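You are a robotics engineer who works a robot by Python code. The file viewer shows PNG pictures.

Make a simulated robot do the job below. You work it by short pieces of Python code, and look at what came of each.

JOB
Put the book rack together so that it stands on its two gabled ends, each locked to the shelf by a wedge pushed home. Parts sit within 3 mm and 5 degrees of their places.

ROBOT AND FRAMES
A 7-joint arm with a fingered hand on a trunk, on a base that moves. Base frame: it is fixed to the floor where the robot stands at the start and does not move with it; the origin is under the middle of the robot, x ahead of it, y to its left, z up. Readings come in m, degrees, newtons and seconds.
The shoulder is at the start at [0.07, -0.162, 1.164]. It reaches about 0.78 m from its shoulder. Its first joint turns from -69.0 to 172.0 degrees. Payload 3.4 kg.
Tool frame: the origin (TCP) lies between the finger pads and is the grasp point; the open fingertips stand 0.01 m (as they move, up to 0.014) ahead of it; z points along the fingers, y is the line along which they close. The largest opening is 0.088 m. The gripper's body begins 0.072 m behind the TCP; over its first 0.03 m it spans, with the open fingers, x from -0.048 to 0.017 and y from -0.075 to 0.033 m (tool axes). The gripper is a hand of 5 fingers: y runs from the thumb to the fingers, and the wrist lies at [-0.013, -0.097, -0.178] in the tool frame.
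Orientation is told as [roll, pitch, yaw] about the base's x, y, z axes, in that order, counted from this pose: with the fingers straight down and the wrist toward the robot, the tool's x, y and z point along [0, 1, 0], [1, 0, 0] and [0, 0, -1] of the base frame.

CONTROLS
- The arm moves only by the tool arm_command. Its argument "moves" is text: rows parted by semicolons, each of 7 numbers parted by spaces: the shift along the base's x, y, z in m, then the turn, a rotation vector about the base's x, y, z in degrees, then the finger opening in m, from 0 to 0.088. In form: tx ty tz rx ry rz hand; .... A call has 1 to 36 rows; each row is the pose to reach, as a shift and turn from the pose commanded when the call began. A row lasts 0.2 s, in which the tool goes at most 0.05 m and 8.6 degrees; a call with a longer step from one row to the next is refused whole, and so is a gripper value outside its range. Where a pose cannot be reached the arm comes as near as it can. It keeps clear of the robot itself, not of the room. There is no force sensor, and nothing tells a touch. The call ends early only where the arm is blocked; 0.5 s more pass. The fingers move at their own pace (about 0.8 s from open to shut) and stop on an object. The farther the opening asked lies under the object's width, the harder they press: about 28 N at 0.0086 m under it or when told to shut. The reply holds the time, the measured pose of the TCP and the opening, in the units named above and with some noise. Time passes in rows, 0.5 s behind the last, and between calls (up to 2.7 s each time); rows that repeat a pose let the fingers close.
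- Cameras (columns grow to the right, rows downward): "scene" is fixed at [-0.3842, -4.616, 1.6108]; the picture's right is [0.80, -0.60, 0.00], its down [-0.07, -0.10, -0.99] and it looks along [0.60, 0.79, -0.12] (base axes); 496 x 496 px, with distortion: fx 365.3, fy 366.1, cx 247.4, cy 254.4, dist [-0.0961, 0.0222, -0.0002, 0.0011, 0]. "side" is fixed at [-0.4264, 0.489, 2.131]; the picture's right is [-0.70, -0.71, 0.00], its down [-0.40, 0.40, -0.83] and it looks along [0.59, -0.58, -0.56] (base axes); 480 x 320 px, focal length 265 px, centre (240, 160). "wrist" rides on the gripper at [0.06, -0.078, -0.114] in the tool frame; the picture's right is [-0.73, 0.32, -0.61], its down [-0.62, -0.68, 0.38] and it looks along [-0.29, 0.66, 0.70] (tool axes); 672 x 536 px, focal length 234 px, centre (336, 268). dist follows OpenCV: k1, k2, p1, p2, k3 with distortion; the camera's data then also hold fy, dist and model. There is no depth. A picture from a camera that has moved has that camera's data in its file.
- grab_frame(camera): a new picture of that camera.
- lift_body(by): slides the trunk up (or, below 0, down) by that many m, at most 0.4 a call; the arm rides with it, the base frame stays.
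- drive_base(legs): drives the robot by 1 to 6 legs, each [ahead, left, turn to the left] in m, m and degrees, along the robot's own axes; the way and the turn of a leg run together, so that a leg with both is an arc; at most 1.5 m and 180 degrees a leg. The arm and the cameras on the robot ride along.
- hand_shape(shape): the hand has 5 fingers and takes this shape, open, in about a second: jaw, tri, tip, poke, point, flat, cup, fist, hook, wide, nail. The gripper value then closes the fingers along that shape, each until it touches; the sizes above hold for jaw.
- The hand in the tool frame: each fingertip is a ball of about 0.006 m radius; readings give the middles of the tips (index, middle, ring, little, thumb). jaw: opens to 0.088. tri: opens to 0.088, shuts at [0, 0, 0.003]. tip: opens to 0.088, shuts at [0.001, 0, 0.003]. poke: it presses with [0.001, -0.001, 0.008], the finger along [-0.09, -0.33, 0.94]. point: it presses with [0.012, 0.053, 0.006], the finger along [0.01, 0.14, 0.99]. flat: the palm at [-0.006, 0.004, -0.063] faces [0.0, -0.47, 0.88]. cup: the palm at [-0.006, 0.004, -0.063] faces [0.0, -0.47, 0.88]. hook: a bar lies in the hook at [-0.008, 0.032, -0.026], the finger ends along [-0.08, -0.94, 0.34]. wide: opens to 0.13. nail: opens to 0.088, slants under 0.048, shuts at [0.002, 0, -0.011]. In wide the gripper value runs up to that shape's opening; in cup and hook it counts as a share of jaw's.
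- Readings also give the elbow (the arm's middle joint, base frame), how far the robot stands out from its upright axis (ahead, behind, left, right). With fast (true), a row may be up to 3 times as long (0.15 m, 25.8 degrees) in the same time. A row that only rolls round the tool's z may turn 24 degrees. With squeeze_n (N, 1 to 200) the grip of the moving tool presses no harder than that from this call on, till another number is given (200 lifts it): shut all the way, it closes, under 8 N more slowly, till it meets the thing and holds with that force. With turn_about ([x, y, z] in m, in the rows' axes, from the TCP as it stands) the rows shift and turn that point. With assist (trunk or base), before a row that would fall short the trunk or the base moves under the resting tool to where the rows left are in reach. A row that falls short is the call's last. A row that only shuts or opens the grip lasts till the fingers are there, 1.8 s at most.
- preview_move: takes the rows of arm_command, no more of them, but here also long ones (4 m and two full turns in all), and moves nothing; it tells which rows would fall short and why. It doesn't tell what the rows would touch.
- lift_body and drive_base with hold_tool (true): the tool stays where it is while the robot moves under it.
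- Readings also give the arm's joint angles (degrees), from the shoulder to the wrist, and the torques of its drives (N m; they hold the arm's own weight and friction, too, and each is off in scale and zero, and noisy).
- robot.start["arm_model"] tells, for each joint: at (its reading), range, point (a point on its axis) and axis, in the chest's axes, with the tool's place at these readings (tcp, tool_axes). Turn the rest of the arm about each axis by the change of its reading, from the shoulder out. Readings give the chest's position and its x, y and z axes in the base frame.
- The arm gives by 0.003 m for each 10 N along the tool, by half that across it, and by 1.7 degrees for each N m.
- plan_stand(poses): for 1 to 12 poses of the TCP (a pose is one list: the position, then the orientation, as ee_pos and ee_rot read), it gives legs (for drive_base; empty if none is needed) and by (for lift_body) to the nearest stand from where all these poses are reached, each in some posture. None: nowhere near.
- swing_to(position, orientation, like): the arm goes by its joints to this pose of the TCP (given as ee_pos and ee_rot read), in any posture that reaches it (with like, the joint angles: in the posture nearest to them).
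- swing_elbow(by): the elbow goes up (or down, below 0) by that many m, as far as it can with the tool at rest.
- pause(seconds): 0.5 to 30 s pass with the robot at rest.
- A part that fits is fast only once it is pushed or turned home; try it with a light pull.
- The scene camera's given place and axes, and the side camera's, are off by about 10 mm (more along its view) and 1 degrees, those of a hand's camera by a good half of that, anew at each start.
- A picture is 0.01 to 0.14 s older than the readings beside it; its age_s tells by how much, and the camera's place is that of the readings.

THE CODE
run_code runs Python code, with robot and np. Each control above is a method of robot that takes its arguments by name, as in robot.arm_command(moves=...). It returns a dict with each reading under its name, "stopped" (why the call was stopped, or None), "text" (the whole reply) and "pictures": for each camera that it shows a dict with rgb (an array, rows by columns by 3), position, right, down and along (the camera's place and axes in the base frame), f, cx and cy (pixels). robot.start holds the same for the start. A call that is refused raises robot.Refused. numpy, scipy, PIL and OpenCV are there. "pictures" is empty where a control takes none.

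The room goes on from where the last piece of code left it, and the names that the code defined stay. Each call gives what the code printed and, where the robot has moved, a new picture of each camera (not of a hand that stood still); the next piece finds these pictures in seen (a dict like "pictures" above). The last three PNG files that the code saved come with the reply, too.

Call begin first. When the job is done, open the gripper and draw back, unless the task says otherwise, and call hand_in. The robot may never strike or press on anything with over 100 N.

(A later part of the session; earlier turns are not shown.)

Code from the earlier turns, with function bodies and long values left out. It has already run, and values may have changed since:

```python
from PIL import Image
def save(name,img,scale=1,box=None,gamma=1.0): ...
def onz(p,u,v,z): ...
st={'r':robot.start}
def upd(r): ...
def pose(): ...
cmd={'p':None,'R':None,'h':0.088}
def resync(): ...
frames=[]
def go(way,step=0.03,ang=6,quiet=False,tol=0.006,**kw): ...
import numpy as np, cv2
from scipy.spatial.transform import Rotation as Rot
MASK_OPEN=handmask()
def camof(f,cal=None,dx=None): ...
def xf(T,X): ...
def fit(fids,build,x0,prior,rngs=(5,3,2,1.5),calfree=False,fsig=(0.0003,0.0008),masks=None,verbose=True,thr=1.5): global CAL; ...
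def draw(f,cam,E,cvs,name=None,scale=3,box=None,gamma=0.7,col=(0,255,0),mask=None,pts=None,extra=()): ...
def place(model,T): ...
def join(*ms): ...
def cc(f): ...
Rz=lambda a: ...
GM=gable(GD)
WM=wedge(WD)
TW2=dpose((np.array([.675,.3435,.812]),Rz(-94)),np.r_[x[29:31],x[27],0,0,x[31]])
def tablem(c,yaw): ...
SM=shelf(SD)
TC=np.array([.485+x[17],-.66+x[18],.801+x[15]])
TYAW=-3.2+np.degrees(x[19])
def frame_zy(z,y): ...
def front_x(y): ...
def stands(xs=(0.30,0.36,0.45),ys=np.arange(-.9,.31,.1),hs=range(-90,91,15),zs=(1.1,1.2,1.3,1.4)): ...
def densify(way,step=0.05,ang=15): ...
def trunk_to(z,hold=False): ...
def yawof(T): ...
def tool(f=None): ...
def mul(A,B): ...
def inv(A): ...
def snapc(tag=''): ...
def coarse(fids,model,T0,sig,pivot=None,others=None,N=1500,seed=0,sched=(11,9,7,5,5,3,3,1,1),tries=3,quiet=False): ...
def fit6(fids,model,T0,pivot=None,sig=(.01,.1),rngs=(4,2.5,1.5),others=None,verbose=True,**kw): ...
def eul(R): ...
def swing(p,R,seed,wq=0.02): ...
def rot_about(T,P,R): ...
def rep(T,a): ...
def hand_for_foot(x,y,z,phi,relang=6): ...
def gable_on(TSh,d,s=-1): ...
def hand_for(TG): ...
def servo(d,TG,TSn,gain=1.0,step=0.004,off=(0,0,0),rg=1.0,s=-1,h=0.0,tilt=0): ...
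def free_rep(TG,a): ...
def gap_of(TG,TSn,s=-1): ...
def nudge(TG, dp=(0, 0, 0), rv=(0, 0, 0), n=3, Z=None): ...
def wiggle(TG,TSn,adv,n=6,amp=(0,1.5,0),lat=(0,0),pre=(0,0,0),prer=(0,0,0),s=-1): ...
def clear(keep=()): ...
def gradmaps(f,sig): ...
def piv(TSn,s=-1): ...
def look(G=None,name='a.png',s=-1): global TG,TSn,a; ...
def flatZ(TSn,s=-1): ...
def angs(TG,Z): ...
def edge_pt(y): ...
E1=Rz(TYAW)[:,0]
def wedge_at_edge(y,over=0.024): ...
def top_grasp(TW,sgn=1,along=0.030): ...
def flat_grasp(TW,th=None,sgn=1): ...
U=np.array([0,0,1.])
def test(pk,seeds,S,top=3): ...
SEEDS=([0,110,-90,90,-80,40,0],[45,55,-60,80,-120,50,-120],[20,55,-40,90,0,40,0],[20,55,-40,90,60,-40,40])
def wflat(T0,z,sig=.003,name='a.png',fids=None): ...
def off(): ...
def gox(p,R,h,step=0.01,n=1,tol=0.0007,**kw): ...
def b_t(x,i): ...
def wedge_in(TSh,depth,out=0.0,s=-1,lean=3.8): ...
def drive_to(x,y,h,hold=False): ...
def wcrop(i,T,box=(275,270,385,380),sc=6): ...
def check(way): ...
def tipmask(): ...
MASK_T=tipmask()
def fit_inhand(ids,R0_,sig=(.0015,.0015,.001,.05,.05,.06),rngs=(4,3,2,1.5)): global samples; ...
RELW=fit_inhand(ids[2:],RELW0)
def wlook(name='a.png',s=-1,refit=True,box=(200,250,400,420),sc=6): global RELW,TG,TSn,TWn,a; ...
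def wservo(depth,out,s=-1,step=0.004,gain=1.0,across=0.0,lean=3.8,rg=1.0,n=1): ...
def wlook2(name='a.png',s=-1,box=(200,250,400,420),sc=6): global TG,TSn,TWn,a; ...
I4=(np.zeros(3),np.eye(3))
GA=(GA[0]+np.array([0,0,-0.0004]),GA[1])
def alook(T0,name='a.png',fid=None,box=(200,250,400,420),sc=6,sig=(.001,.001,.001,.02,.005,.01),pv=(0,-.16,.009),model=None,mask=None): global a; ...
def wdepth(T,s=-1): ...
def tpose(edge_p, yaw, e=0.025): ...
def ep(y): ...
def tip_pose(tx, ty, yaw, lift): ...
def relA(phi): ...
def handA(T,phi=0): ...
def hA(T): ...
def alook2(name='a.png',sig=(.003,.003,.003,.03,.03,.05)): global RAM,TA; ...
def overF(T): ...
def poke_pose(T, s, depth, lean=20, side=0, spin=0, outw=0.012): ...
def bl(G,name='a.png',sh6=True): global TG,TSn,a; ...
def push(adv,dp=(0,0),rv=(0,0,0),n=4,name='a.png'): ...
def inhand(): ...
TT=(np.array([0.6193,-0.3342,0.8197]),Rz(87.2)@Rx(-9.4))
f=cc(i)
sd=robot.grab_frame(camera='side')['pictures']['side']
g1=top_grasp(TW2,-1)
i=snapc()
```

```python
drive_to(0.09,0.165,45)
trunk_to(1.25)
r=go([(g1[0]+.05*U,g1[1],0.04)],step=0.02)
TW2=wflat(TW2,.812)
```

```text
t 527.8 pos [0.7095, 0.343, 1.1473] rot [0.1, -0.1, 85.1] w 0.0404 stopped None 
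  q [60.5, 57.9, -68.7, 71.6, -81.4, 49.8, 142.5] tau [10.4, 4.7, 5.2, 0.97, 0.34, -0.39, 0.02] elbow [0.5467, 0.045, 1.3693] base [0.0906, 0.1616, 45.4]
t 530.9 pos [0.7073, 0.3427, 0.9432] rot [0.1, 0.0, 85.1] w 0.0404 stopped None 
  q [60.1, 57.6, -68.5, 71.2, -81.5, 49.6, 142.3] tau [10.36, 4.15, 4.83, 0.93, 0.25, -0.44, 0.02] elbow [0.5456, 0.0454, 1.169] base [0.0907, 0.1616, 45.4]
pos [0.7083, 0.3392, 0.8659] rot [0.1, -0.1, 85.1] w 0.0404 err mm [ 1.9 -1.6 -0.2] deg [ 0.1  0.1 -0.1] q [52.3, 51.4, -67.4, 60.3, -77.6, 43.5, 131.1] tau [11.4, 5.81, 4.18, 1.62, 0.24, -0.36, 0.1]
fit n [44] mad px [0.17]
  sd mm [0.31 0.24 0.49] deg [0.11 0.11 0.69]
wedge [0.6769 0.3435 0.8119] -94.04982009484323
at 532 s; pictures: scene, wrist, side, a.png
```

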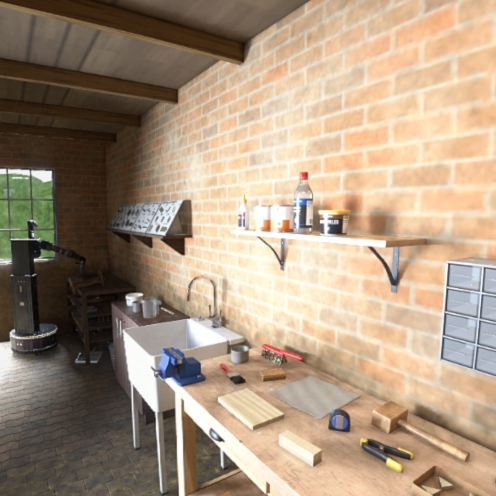

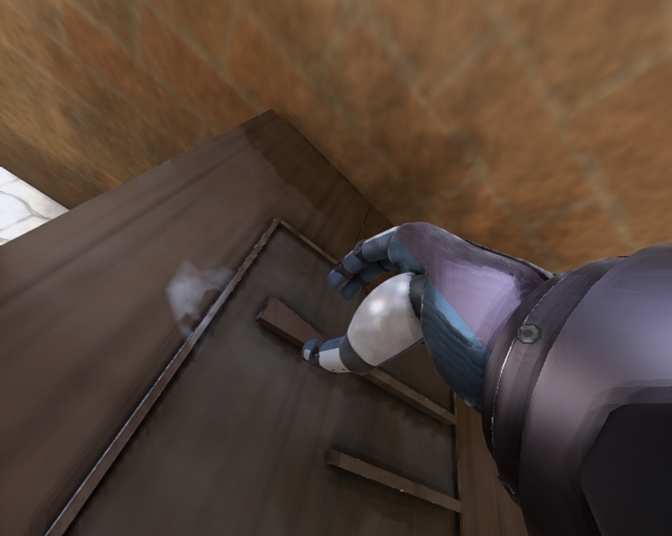

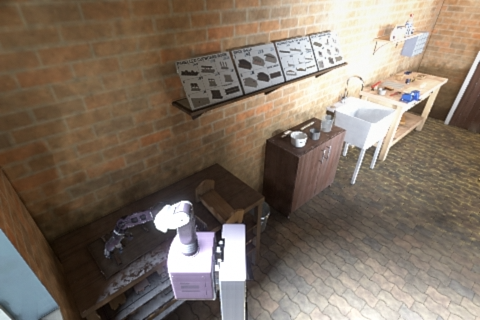

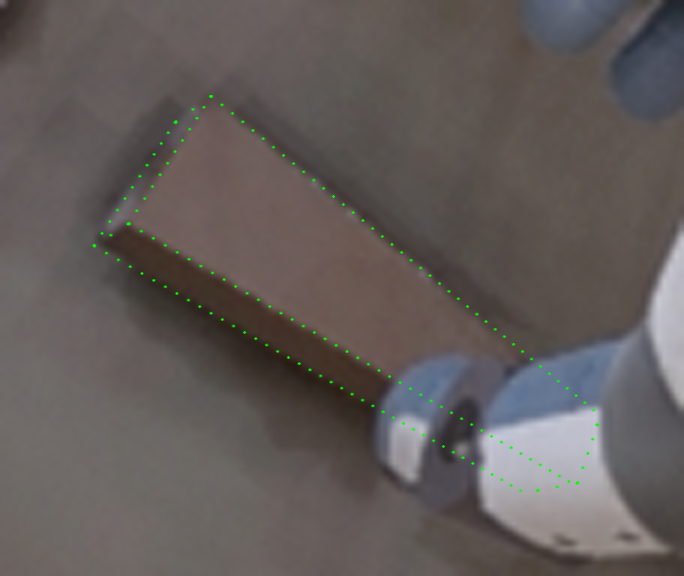

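```python
TW2=(np.r_[TW2[0][:2],0.812],Rz(-94.4))
g1=top_grasp(TW2,-1)
gox(g1[0]+0.015*U,g1[1],0.032)
r=gox(g1[0]+0.0005*U,g1[1],0.032,step=0.005)
print(np.round(xf(mul(inv(TW2),pose()),np.array(r['fingertips']))*1000,1))
r=go([(cmd['p'],cmd['R'],0.0,5)],squeeze_n=10);print(np.round(xf(mul(inv(TW2),pose()),np.array(r['fingertips']))*1000,1))
RELW1=RELW
RELT=mul(inv(pose()),TW2)
r=go([(cmd['p']+0.05*U,cmd['R'],0.0)],step=0.008);print(r['fingertips'])
a=snapc();frames[a]['mask']=MASK_T if False else frames[a]['mask']
T=coarse([a],WM,mul(tool(a),RELT),[.002,.002,.001,.03,.05,.08],pivot=[0,.03,0]);T,Fr=fit6([a],WM,T,pivot=[0,.03,0],sig=[.003,.003,.001,.05,.05,.1])
RELT2=mul(inv(tool(a)),T);print(RELT[0],RELT2[0],eul(RELT[1].T@RELT2[1]))
Image.fromarray(np.hstack([wcrop(a,mul(tool(a),RELT),(250,260,380,380),5),wcrop(a,T,(250,260,380,380),5)])).save('a.png')
```

```text
at [0.707, 0.3414, 0.8314] miss mm [0.2 0.2 0.4] w 0.0319 q [49.6, 46.6, -65.6, 51.7, -74.4, 42.8, 122.9]
at [0.7068, 0.3405, 0.8179] miss mm [-0.  -0.7  1.4] w 0.0314 q [48.7, 44.5, -64.7, 47.9, -73.1, 42.7, 119.3]
[[-21.1  22.9   4. ]
 [-21.8  37.2   2.5]
 [  6.5  51.3  51.7]
 [  8.3  60.5  57.7]
 [ 23.1  30.1   2.4]]
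pos [0.7068, 0.3405, 0.8179] rot [0.3, -0.1, 85.6] w 0.0131 err mm [ 0.8 -1.2  1.4] deg [0.1 0.3 0. ] q [48.7, 44.5, -64.7, 47.8, -73.1, 42.7, 119.3] tau [11.09, 5.12, 3.7, 1.43, 0.36, -0.22, 0.07]
[[-11.1  22.7   3. ]
 [-10.4  37.8   2.5]
 [  7.1  50.9  58.6]
 [  6.3  61.3  62.9]
 [ 13.4  30.4   3.4]]
pos [0.7066, 0.3417, 0.8681] rot [0.3, -0.1, 85.6] w 0.0131 err mm [0.6 0.  1.6] deg [0.1 0.3 0. ] q [52.7, 51.1, -67.4, 59.8, -77.2, 44.1, 130.4] tau [10.42, 5.67, 4.06, 1.39, 0.26, -0.36, 0.07]
[[0.0073, 0.0118, 0.003], [-0.0078, 0.0111, 0.0034], [-0.0209, -0.0064, -0.0534], [-0.031, -0.0055, -0.0572], [-0.0004, -0.0127, 0.0025]]
coarse [ 0.5 -1.   0.3] [ 1.5 -0.9  1.4] scores [0.9, 0.88, 0.89]
fit n [38] mad px [0.09]
  sd mm [0.59 0.25 0.88] deg [1.   1.06 0.8 ]
[0.03   0.0007 0.0061] [ 0.0311 -0.0006  0.0062] [0.47 0.41 0.72]
at 540 s; pictures: scene, wrist, side, a.png
```

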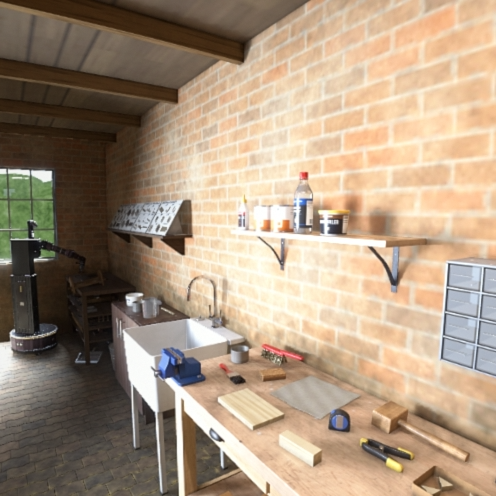

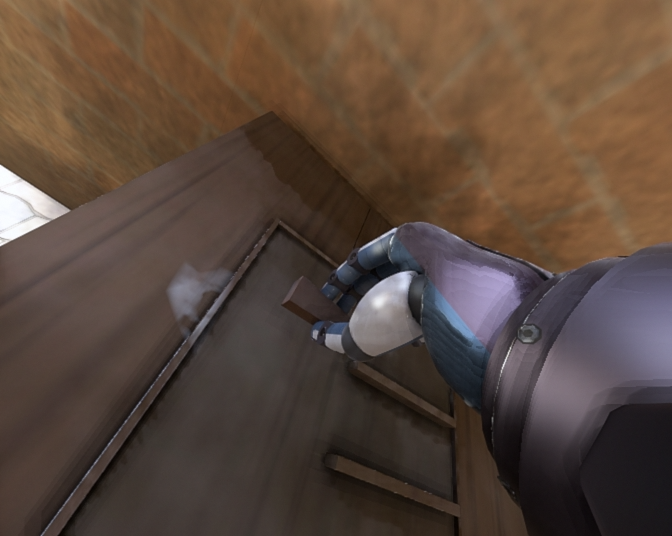

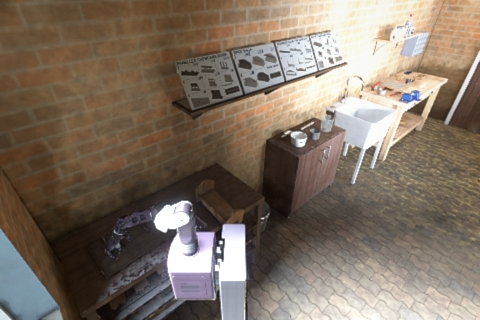

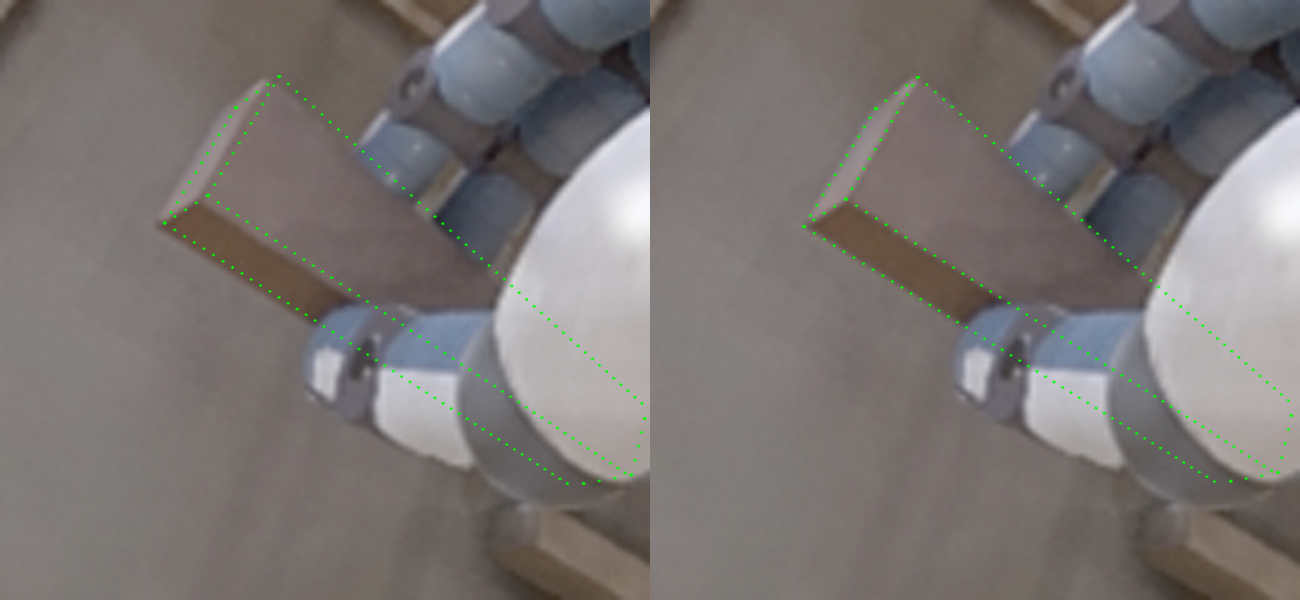

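```python
RELT=RELT2;TWE=wedge_at_edge(0.0)
Hp=mul(TWE,inv(RELT));Hp=(Hp[0],frame_zy([0,0,-1],Hp[1][:,1]*[1,1,0]))
way=[(np.array([0.64,0.2,0.90]),Hp[1],0.0),(Hp[0]+0.06*U,Hp[1],0.0)];check(way)
r=go(way,ang=5);print(r['elbow'])
r=gox(Hp[0]+0.012*U,Hp[1],0.0)
a=snapc()
T=coarse([a],WM,mul(tool(a),RELT),[.002,.002,.001,.03,.05,.05],pivot=[0,.035,0]);T,Fr=fit6([a],WM,T,pivot=[0,.035,0],sig=[.003,.003,.001,.05,.05,.1])
print(T[0],eul(T[1]),'target',TWE[0],yawof(TWE))
Ft=fit([a],b_t,np.zeros(2),[.005,.005],rngs=(5,3,2),fsig=None);print(Ft['x'],Ft['sd'],'edge x at wedge',front_x(0)+Ft['x'][0]-Ft['x'][1]*(0-TC[1]),front_x(0))
m=join(place(WM,T),tablem(TC,TYAW));draw(frames[a],camof(frames[a]),m[0],m[1],'a.png',box=(200,200,440,440),scale=4);
```

```text
[ 0.09  0.16 45.4   1.25] margin 35 elbow z 1.15 [ 58.  52. -78.  59. -69.  40. 128.] [  46.  105. -112.  104.    6.   25.   43.]
[[  58.   52.  -78.   59.  -69.   40.  128.]
 [  57.   60.  -81.   71.  -69.   36.  131.]
 [  56.   68.  -83.   80.  -69.   34.  132.]
 [  55.   75.  -84.   88.  -67.   31.  131.]
 [  52.   82.  -84.   94.  -64.   29.  128.]
 [  46.   88.  -84.   99.  -57.   25.  119.]
 [  41.   94.  -86.  102.  -42.   21.  102.]
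 [  41.   99.  -93.  104.  -23.   19.   80.]
 [  44.  102. -103.  105.   -6.   21.   60.]
 [  46.  105. -112.  104.    6.   25.   43.]]
every row is in reach
pos [0.53, -0.0018, 0.8733] rot [0.0, -0.2, 86.0] w 0.0131 err mm [ 2.  -1.6  1.5] deg [ 0.2 -0.  -0.1] q [47.4, 107.6, -111.2, 105.1, 0.1, 24.7, 48.6] tau [-0.44, 7.84, 2.87, -0.17, 0.12, 0.25, 0.08]
[0.4275, -0.1532, 1.2837]
at [0.5277, 0.0006, 0.823] miss mm [-0.3  0.8 -0.8] w 0.0131 q [57.9, 99.8, -127.1, 98.1, 13.7, 24.4, 34.1]
coarse [-0.2 -0.3 -0.7] [-0.3 -1.8 -0.3] scores [0.93, 0.93, 0.93]
fit n [38] mad px [0.09]
  sd mm [0.63 0.26 0.86] deg [0.98 1.03 0.82]
[0.4964 0.0019 0.8165] [  0.22  -0.11 -93.24] target [0.4968 0.0014 0.806 ] -93.23209767602918
fit n [54] mad px [0.25]
[-0.0017 -0.0015] [0.0006 0.0008] edge x at wedge 0.5201563652182304 0.5208105569713743
at 546 s; pictures: scene, wrist, side, a.png
```

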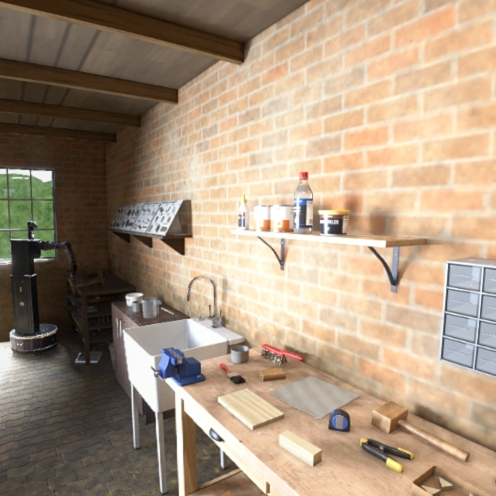

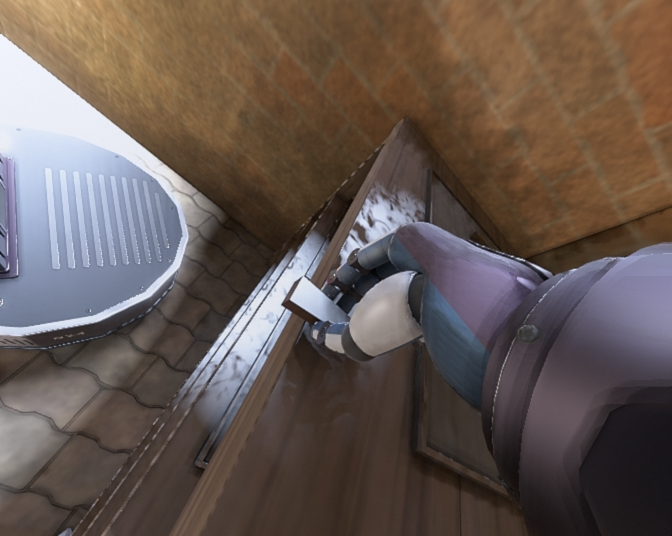

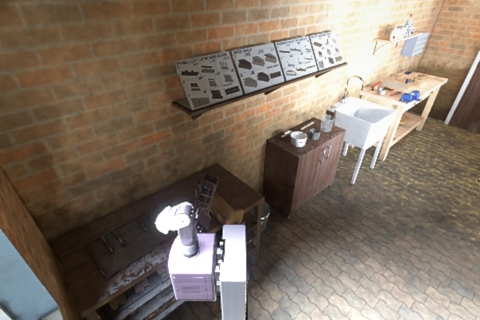

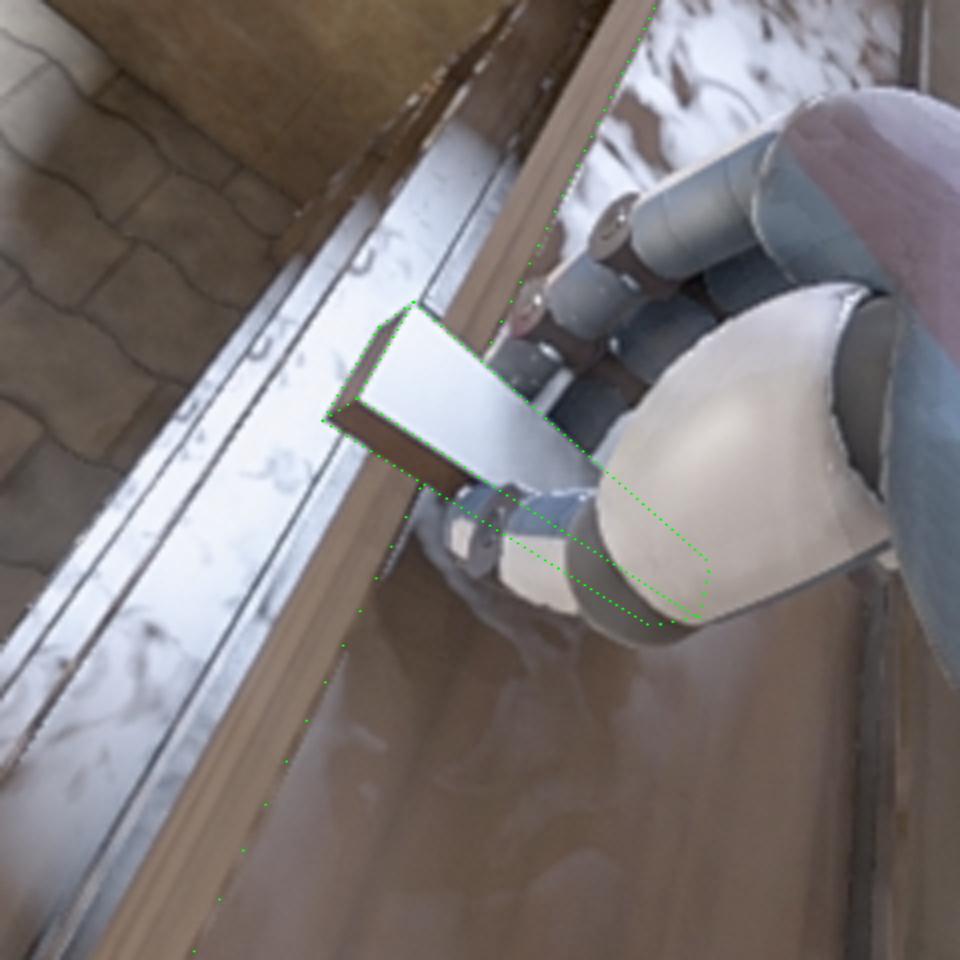

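```python
r=gox(Hp[0]+0.001*E1+0.0001*U,Hp[1],0.0,step=0.004)
r=go([(cmd['p'],cmd['R'],0.02,3),(cmd['p'],cmd['R'],0.034,3)],squeeze_n=200)
r=go([(cmd['p']+0.04*U,cmd['R'],0.034)],step=0.008);a=snapc()
r=go([(cmd['p']+[0.04,0.0,0.005],cmd['R'],0.034)]);b=snapc()
TW2=wflat((TWE[0]+.001*E1,TWE[1]),0.806,fids=[b,a])
```

```text
at [0.5286, -0.0001, 0.8113] miss mm [-0.4  0.2 -0.6] w 0.0132 q [59.7, 96.3, -131.9, 94.9, 21.7, 25.7, 27.1]
pos [0.5286, -0.0005, 0.8114] rot [0.0, -0.2, 86.0] w 0.0331 err mm [ 0.5 -0.7 -0.2] deg [ 0.2 -0.  -0.1] q [59.7, 96.3, -131.9, 95.0, 21.6, 25.6, 27.2] tau [0.82, 6.15, 1.92, -0.01, 0.15, 0.4, 0.05]
pos [0.5289, 0.0001, 0.8515] rot [0.0, -0.2, 86.0] w 0.0331 err mm [ 0.8 -0.1 -0.1] deg [ 0.2 -0.  -0.1] q [50.8, 103.8, -117.1, 101.9, 6.3, 24.2, 41.8] tau [0.61, 7.82, 2.24, -0.18, 0.28, 0.43, -0.01]
pos [0.5676, -0.0002, 0.8573] rot [0.1, -0.2, 86.0] w 0.0331 err mm [-0.5 -0.4  0.7] deg [ 0.2  0.1 -0.1] q [46.6, 101.0, -109.2, 94.2, 1.1, 29.4, 50.4] tau [0.55, 8.92, 2.89, -0.14, 0.16, 0.23, 0.06]
fit n [77, 45] mad px [0.14, 0.17]
  sd mm [0.46 0.4  0.47] deg [0.11 0.11 0.24]
wedge [0.497  0.0015 0.8057] -94.65955659319681
at 552 s; pictures: scene, wrist, side, a.png
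```

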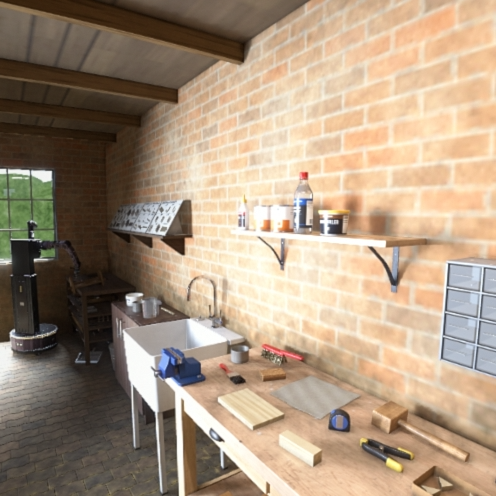

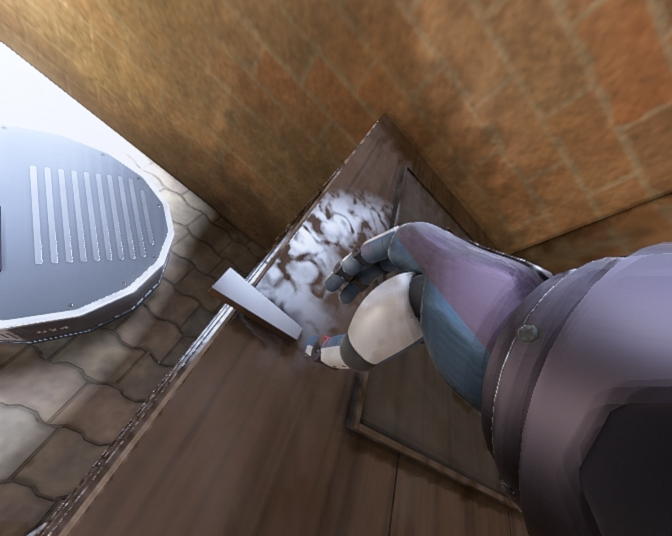

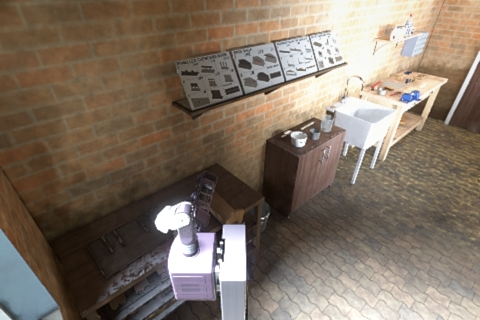

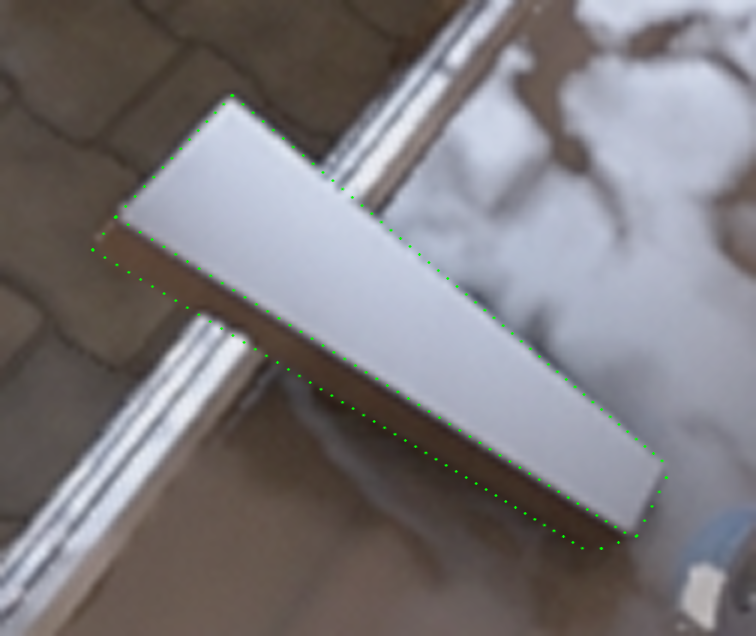

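```python
TW2=(np.r_[TW2[0][:2],0.806],Rz(yawof(TW2)));g3=flat_grasp(TW2)
go([(cmd['p']+0.08*U,cmd['R'],0.034)],quiet=True)
trunk_to(1.38)
r=upd(robot.hand_shape(shape='tip'));resync()
drive_to(-0.10,0.10,45)
b=st['r']['robot x, y, heading'];drive_to(b[0],b[1],85)
pre=g3[0]-.06*g3[1][:,2]+.2*U
swing(pre+[0.02,-0.13,0],g3[1],[-21,79,-102,92,1,-58,43])
print(st['r']['stands out'])
```

```text
t 555.5 pos [0.57, -0.0001, 1.0683] rot [0.0, -0.2, 86.0] w 0.0331 stopped None 
  q [34.7, 113.5, -90.3, 104.3, -7.8, 32.7, 63.7] tau [0.0, 10.41, 3.39, -0.36, 0.2, 0.29, 0.08] elbow [0.4223, -0.1466, 1.4554] base [0.0907, 0.1616, 45.4]
t 558.6 pos [0.3835, -0.0783, 1.0692] rot [0.1, -0.2, 80.8] w 0.0878 stopped None 
  q [35.4, 116.1, -91.6, 108.8, -7.5, 30.1, 62.5] tau [-0.29, 9.34, 3.31, -0.54, 0.24, 0.26, 0.03] elbow [0.2151, -0.2141, 1.4655] base [-0.0788, 0.1314, 40.1]
t 561.7 pos [0.3935, 0.3049, 1.0696] rot [0.0, -0.2, 125.2] w 0.0878 stopped None 
  q [34.6, 113.8, -90.2, 104.7, -7.8, 32.5, 63.8] tau [0.77, 9.48, 2.86, -0.93, 0.36, 0.27, -0.01] elbow [0.3727, 0.0972, 1.4559] base [-0.0814, 0.1312, 84.3]
ik [ -19.   85. -101.  101.   -1.  -64.   39.] [0.] elbow [0.3848 0.1287 1.3258]
code151:8: UserWarning: Gimbal lock detected. Setting third angle to zero since it is not possible to uniquely determine all angles.
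  swing(pre+[0.02,-0.13,0],g3[1],[-21,79,-102,92,1,-58,43])
t 564.3 pos [0.4719, -0.0962, 1.0055] rot [157.9, 89.9, -51.6] w 0.0878 stopped None 
  q [-20.9, 84.8, -99.3, 103.0, -0.5, -65.3, 38.6] tau [-2.77, 10.62, -3.2, 0.08, 0.45, -0.53, -0.01] elbow [0.3873, 0.1276, 1.3248] base [-0.0815, 0.131, 84.3]
[0.261, 0.261, 0.261, 0.584]
at 564 s; pictures: scene, wrist, side
```

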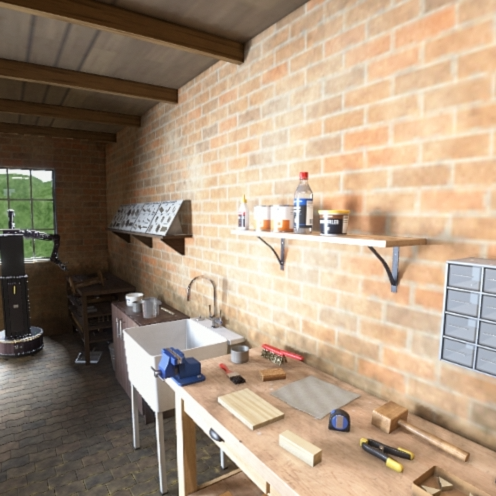

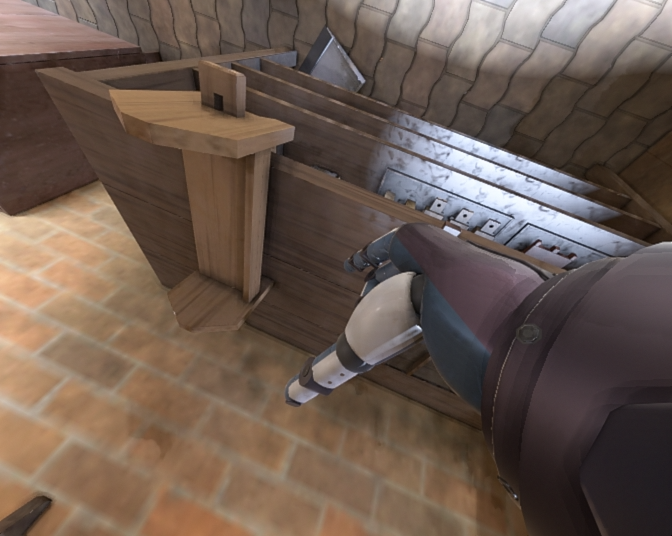

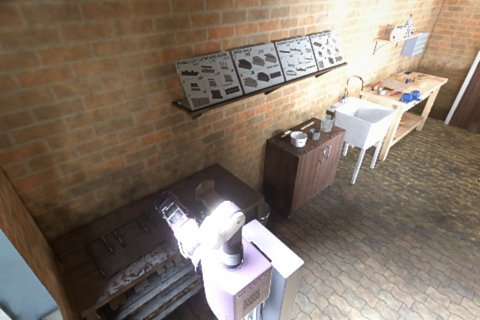

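```python
GB=gable_on(I4,0,1);GB=(GB[0]+np.array([0,0,-0.0004]),GB[1])
AM2=join(place(GM,GA),place(SM,I4),place(GM,GB))
TT_=alook(TT,box=(60,30,340,350),sc=3.5,model=AM2,sig=(.004,.004,.002,.005,.005,.01),pv=(0,.1,0),mask=MASK_OPEN);print(TT[0],eul(TT[1]))
drive_to(-0.10,0.24,st['r']['robot x, y, heading'][2])
way=[(g3[0]-.06*g3[1][:,2]+.1*U,g3[1],0.04),(g3[0]-.06*g3[1][:,2],g3[1],0.04),(g3[0],g3[1],0.04)]
check(way)
```

```text
assembly [ 0.6194 -0.3337  0.8199] [-9.48  0.07 87.31] px 0.17 n 529
[ 0.6193 -0.3342  0.8197] [-9.4  0.  87.2]
t 566.1 pos [0.4582, 0.0152, 1.0067] rot [110.4, 89.8, -99.0] w 0.0878 stopped None 
  q [-21.2, 84.6, -99.7, 104.2, -0.9, -66.9, 39.4] tau [-2.69, 11.14, -2.66, 0.75, 0.49, -0.52, -0.03] elbow [0.3753, 0.2372, 1.3222] base [-0.0989, 0.2336, 84.6]
[-0.1   0.23 84.6   1.38] margin -99 elbow z 1.14 [-20.  85. -99. 102.   0. -63.  37.] [ -13.   43. -115.   26.   23.  -28.   31.]
[[ -20.   85.  -99.  102.    0.  -63.   37.]
 [ -18.   80.  -98.   96.    3.  -63.   34.]
 [ -16.   75.  -97.   89.    6.  -61.   31.]
 [ -15.   69.  -96.   82.    8.  -59.   28.]
 [ -14.   59.  -95.   66.   11.  -54.   25.]
 [ -14.   46.  -94.   42.   15.  -44.   19.]
 [ -16.   41.  -92.   26.   16.  -33.   16.]
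 [ -13.   43. -115.   26.   23.  -28.   31.]]
would fall short: row 7 (row 7: the arm is stretched; short by 0.018 m and 0.0 degrees; the last pose is in reach with the trunk moved by -0.1 m; with assist the robot looks for a place from which the rows are in reach)
at 566 s; pictures: scene, wrist, side, a.png
```

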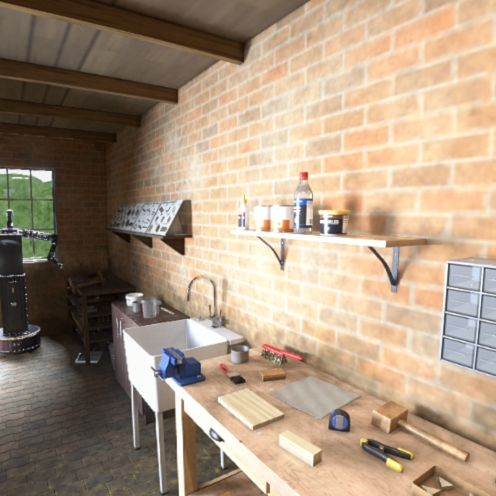

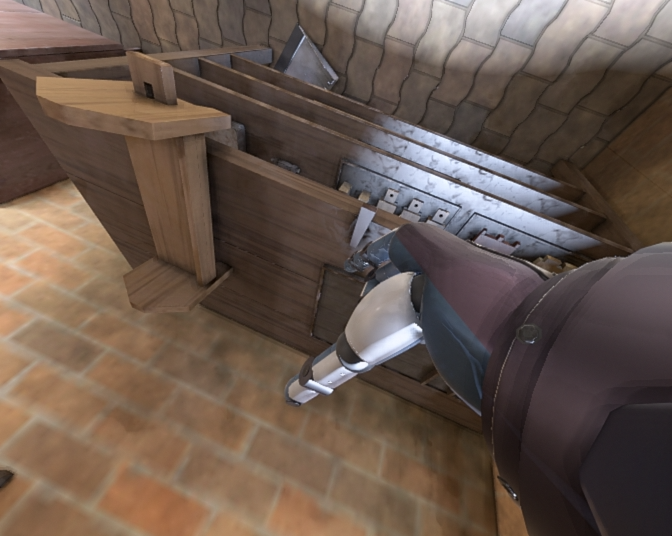

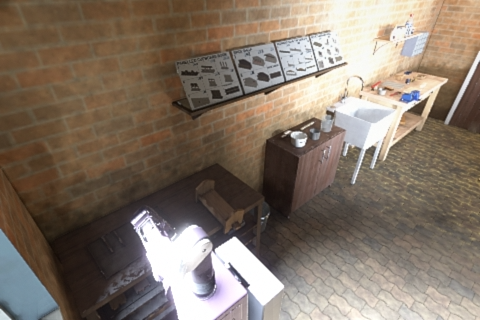

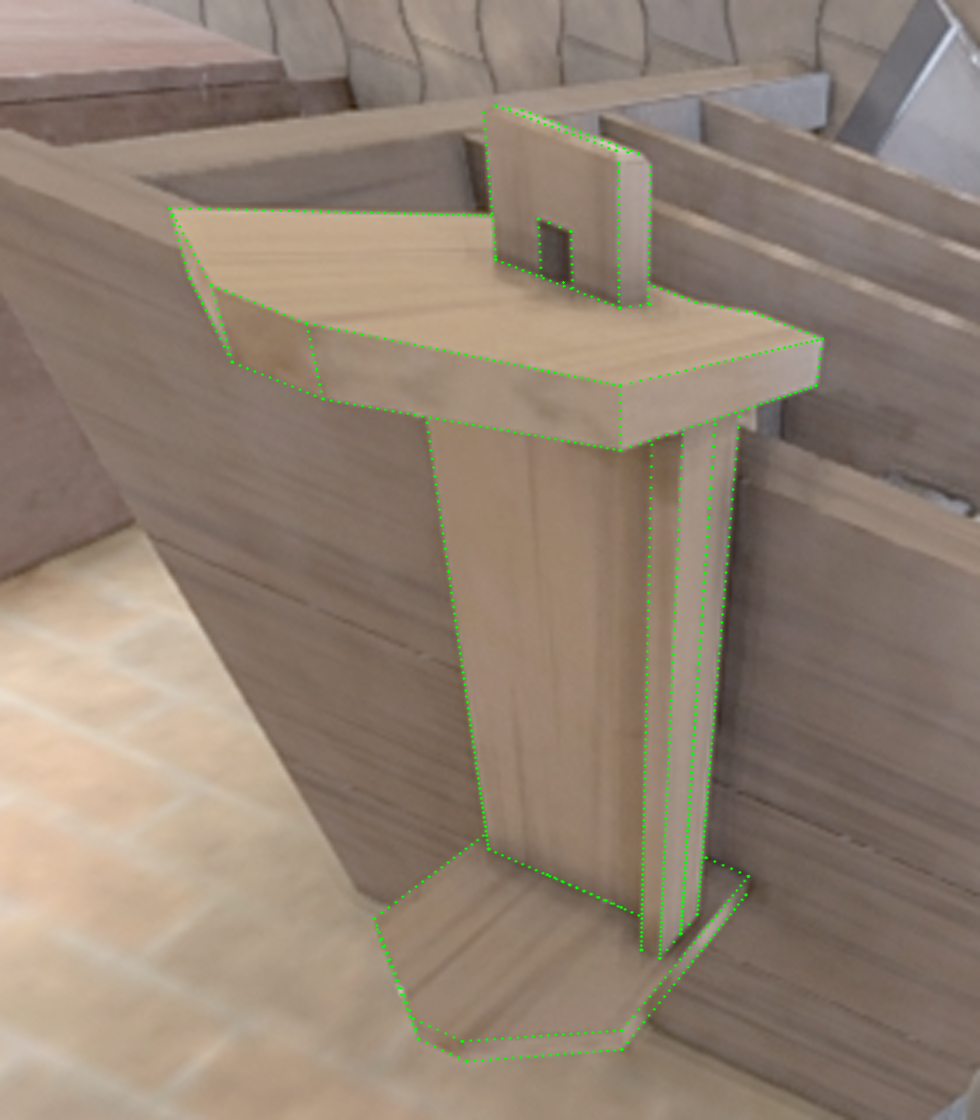

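```python
import warnings;warnings.filterwarnings('ignore')
go([(g3[0]-.06*g3[1][:,2]+.2*U,g3[1],0.04,3)],quiet=True)
trunk_to(1.27)
way=[(g3[0]-.06*g3[1][:,2]+.06*U,g3[1],0.04),(g3[0]-.06*g3[1][:,2],g3[1],0.04),(g3[0],g3[1],0.04)]
check(way)
go(way[:2],step=0.02)
gox(g3[0]-.04*g3[1][:,2],g3[1],0.04,step=0.02)
TW2b=wflat(TW2,0.806,sig=0.002);print(TW2[0],yawof(TW2));print(st['r']['fingertips'])
```

```text
t 569.7 pos [0.4509, 0.0331, 0.8998] rot [128.3, 89.8, -81.3] w 0.0402 stopped None 
  q [-21.3, 86.1, -96.5, 107.6, 0.9, -68.7, 36.3] tau [-2.45, 10.14, -2.54, 0.36, 0.47, -0.4, -0.04] elbow [0.3747, 0.2406, 1.2226] base [-0.0984, 0.2338, 84.6]
[-0.1   0.23 84.6   1.27] margin 15 elbow z 1.14 [-18.  87. -98. 106.   2. -66.  34.] [-19.  69. -96.  70.   6. -47.  31.]
[[-18.  87. -98. 106.   2. -66.  34.]
 [-17.  82. -97.  99.   4. -64.  32.]
 [-16.  76. -97.  92.   6. -62.  30.]
 [-15.  71. -96.  85.   8. -60.  29.]
 [-17.  71. -96.  78.   7. -54.  30.]
 [-19.  69. -96.  70.   6. -47.  31.]]
every row is in reach
pos [0.4549, 0.0349, 0.8057] rot [-126.4, 89.8, 23.7] w 0.0402 err mm [ 2.   0.2 -0.3] deg [ 0.1 -0.2 -0.2] q [-18.3, 70.8, -93.1, 86.1, 6.7, -62.9, 29.7] tau [-3.28, 9.73, -2.17, -0.08, 0.32, -0.48, -0.01]
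at [0.4689, 0.024, 0.8061] miss mm [-1.4 -0.8  0.1] w 0.0402 q [-19.5, 70.6, -93.3, 82.3, 5.9, -59.1, 30.8]
fit n [22] mad px [0.16]
  sd mm [0.3  1.21 0.49] deg [0.11 0.11 0.57]
wedge [ 0.4991 -0.0004  0.8059] -93.92681570576734
[0.497  0.0015 0.806 ] -94.65955659319681
[[-0.0001, 0.0254, 0.003], [-0.0074, -0.0033, -0.0392], [-0.0212, -0.0061, -0.0459], [-0.0296, -0.0073, -0.052], [-0.0008, -0.0258, 0.0017]]
at 573 s; pictures: scene, wrist, side, a.png
```

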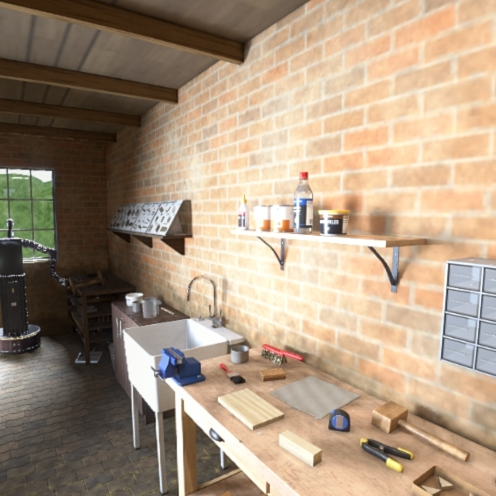

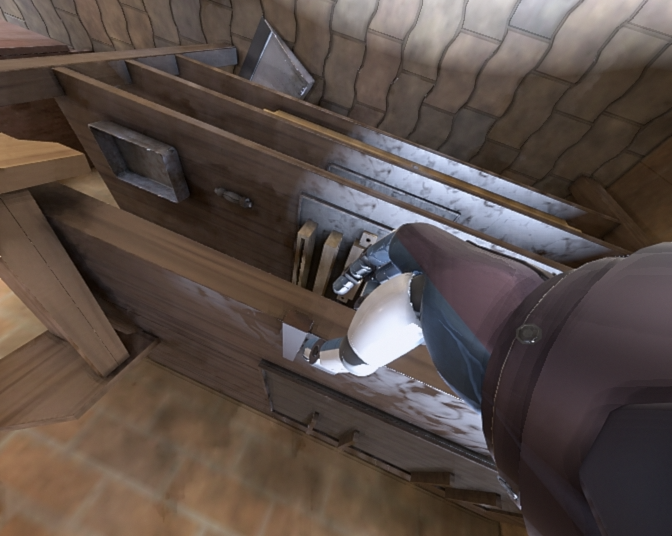

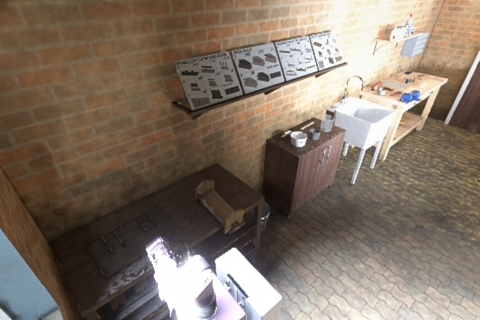

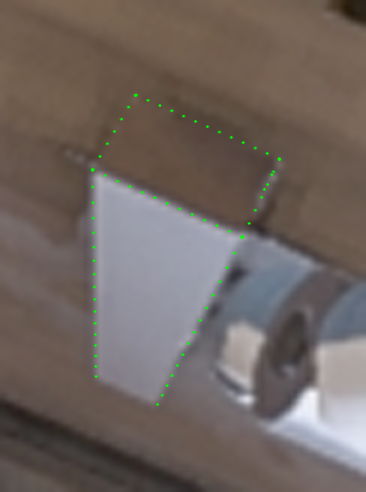

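```python
TW2=(np.array([0.4978,0.0006,0.806]),Rz(-94.3));g3=flat_grasp(TW2)
gox(g3[0]-.015*g3[1][:,2],g3[1],0.034,step=0.008)
r=gox(g3[0]+0.0005*U,g3[1],0.034,step=0.005,tol=0.0005)
a=snapc();print(np.degrees(Rot.from_matrix(pose()[1]@g3[1].T).as_rotvec()))
print(xf(mul(inv(TW2),pose()),np.array(r['fingertips']))[[0,4]]*1000)
m=place(WM,TW2);draw(frames[a],camof(frames[a]),m[0],m[1],'a.png',box=(260,260,400,400),scale=7);
```

```text
at [0.4931, 0.0115, 0.8054] miss mm [ 0.4 -0.  -0.6] w 0.0342 q [-21.1, 69.9, -93.5, 75.9, 4.5, -53.5, 32.1]
at [0.5062, 0.0042, 0.8063] miss mm [ 0.4  0.  -0.2] w 0.0343 q [-22.0, 69.5, -93.5, 72.3, 4.0, -50.2, 32.9]
[ 0.1038 -0.2815 -0.1   ]
[[ -3.1836  11.2406 -22.5876]
 [ -3.5389   9.5782  23.4059]]
at 575 s; pictures: scene, wrist, side, a.png
```

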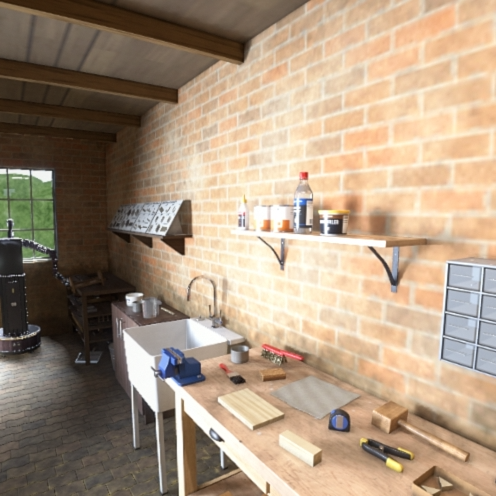

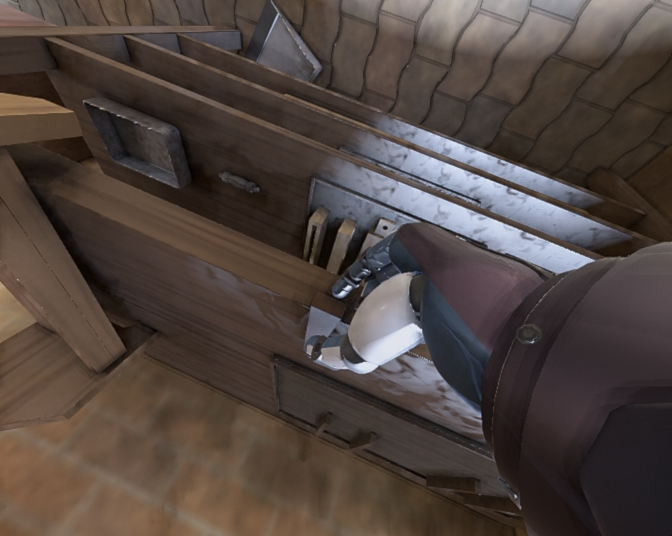

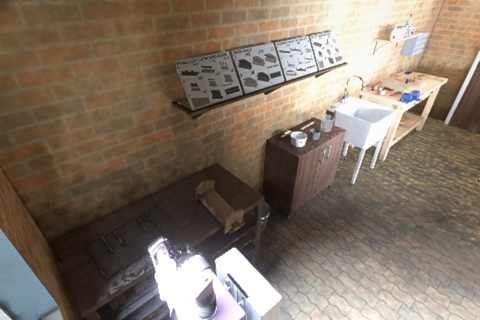

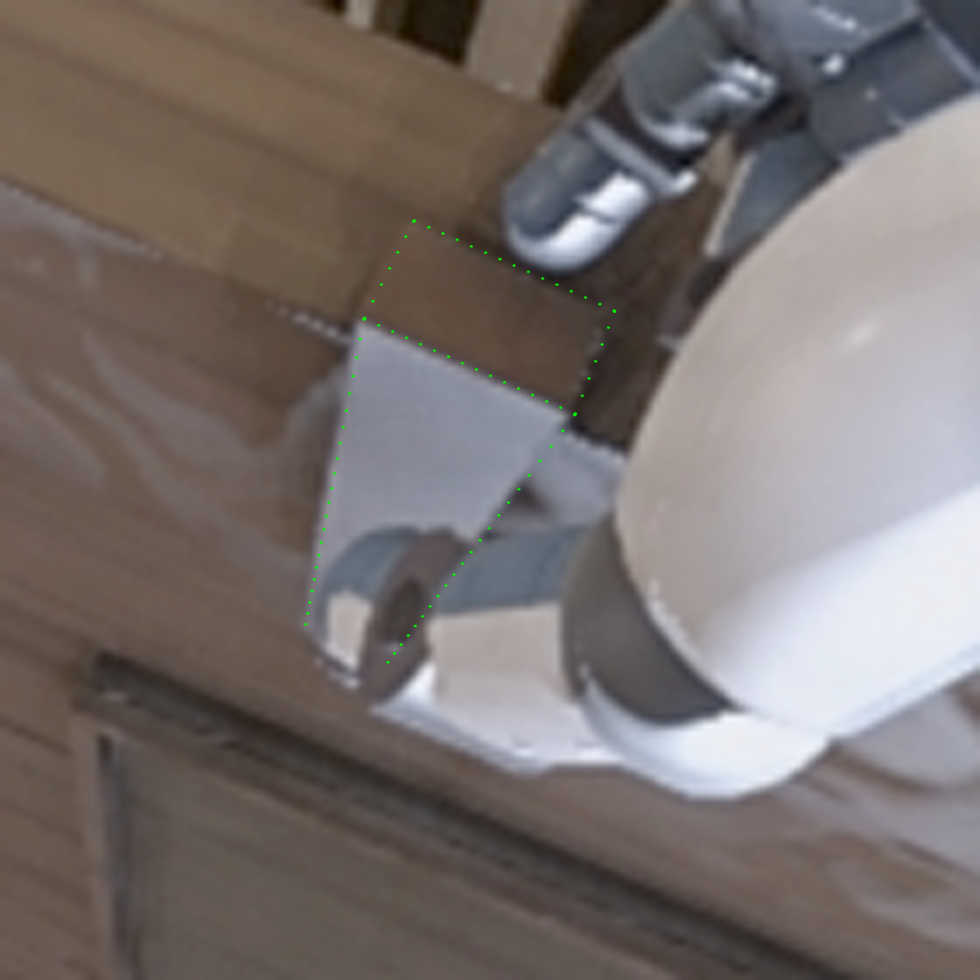

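```python
TW2=(TW2[0]+0.0004*TW2[1][:,0]+0.0004*TW2[1][:,1],TW2[1])
r=go([(cmd['p']+0.0020*TW2[1][:,0],cmd['R'],0.034),(cmd['p']+0.0020*TW2[1][:,0],cmd['R'],0.017,3)])
print(xf(mul(inv(TW2),pose()),np.array(r['fingertips']))[[0,4]]*1000)
r=go([(cmd['p'],cmd['R'],0.0,6)],squeeze_n=12)
print(xf(mul(inv(TW2),pose()),np.array(r['fingertips']))[[0,4]]*1000);a=snapc()
RELW=mul(inv(tool(a)),TW2)
r=go([(cmd['p']+0.03*U+0.01*E1,cmd['R'],0.0)],step=0.006);b=snapc();print(r['fingertips'])
Image.fromarray(np.hstack([wcrop(a,TW2),wcrop(b,mul(tool(b),RELW))])).save('a.png')
```

```text
pos [0.5058, 0.0017, 0.8064] rot [-126.9, 89.8, 23.7] w 0.0186 err mm [ 1.  -0.2 -0.9] deg [ 0.1 -0.2 -0.1] q [-22.3, 69.4, -93.5, 72.0, 3.7, -50.0, 33.3] tau [-4.1, 10.75, -2.29, -0.72, 0.3, -0.46, 0.0]
[[  0.0627   9.6099 -14.4971]
 [ -0.7817   9.4936  15.8041]]
pos [0.5058, 0.0017, 0.8064] rot [-126.1, 89.9, 24.5] w 0.0092 err mm [ 1.  -0.2 -0.9] deg [ 0.  -0.1 -0.1] q [-22.3, 69.4, -93.5, 72.0, 3.7, -50.0, 33.3] tau [-3.93, 10.6, -2.3, -0.64, 0.33, -0.48, 0.03]
[[ 0.1711  9.5335 -7.3988]
 [-1.0464  8.7571 11.6011]]
pos [0.5164, 0.0018, 0.837] rot [-121.4, 89.9, 29.1] w 0.0092 err mm [ 1.6  0.5 -0.3] deg [ 0.  -0.1 -0.2] q [-23.9, 74.9, -93.6, 78.0, 1.8, -50.4, 35.7] tau [-3.9, 10.95, -2.63, -1.02, 0.42, -0.43, -0.02]
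[[0.0012, 0.0078, 0.0028], [-0.0068, -0.002, -0.0485], [-0.0221, -0.004, -0.0552], [-0.0305, -0.004, -0.0591], [0.0004, -0.0112, 0.0016]]
at 581 s; pictures: scene, wrist, side, a.png
```

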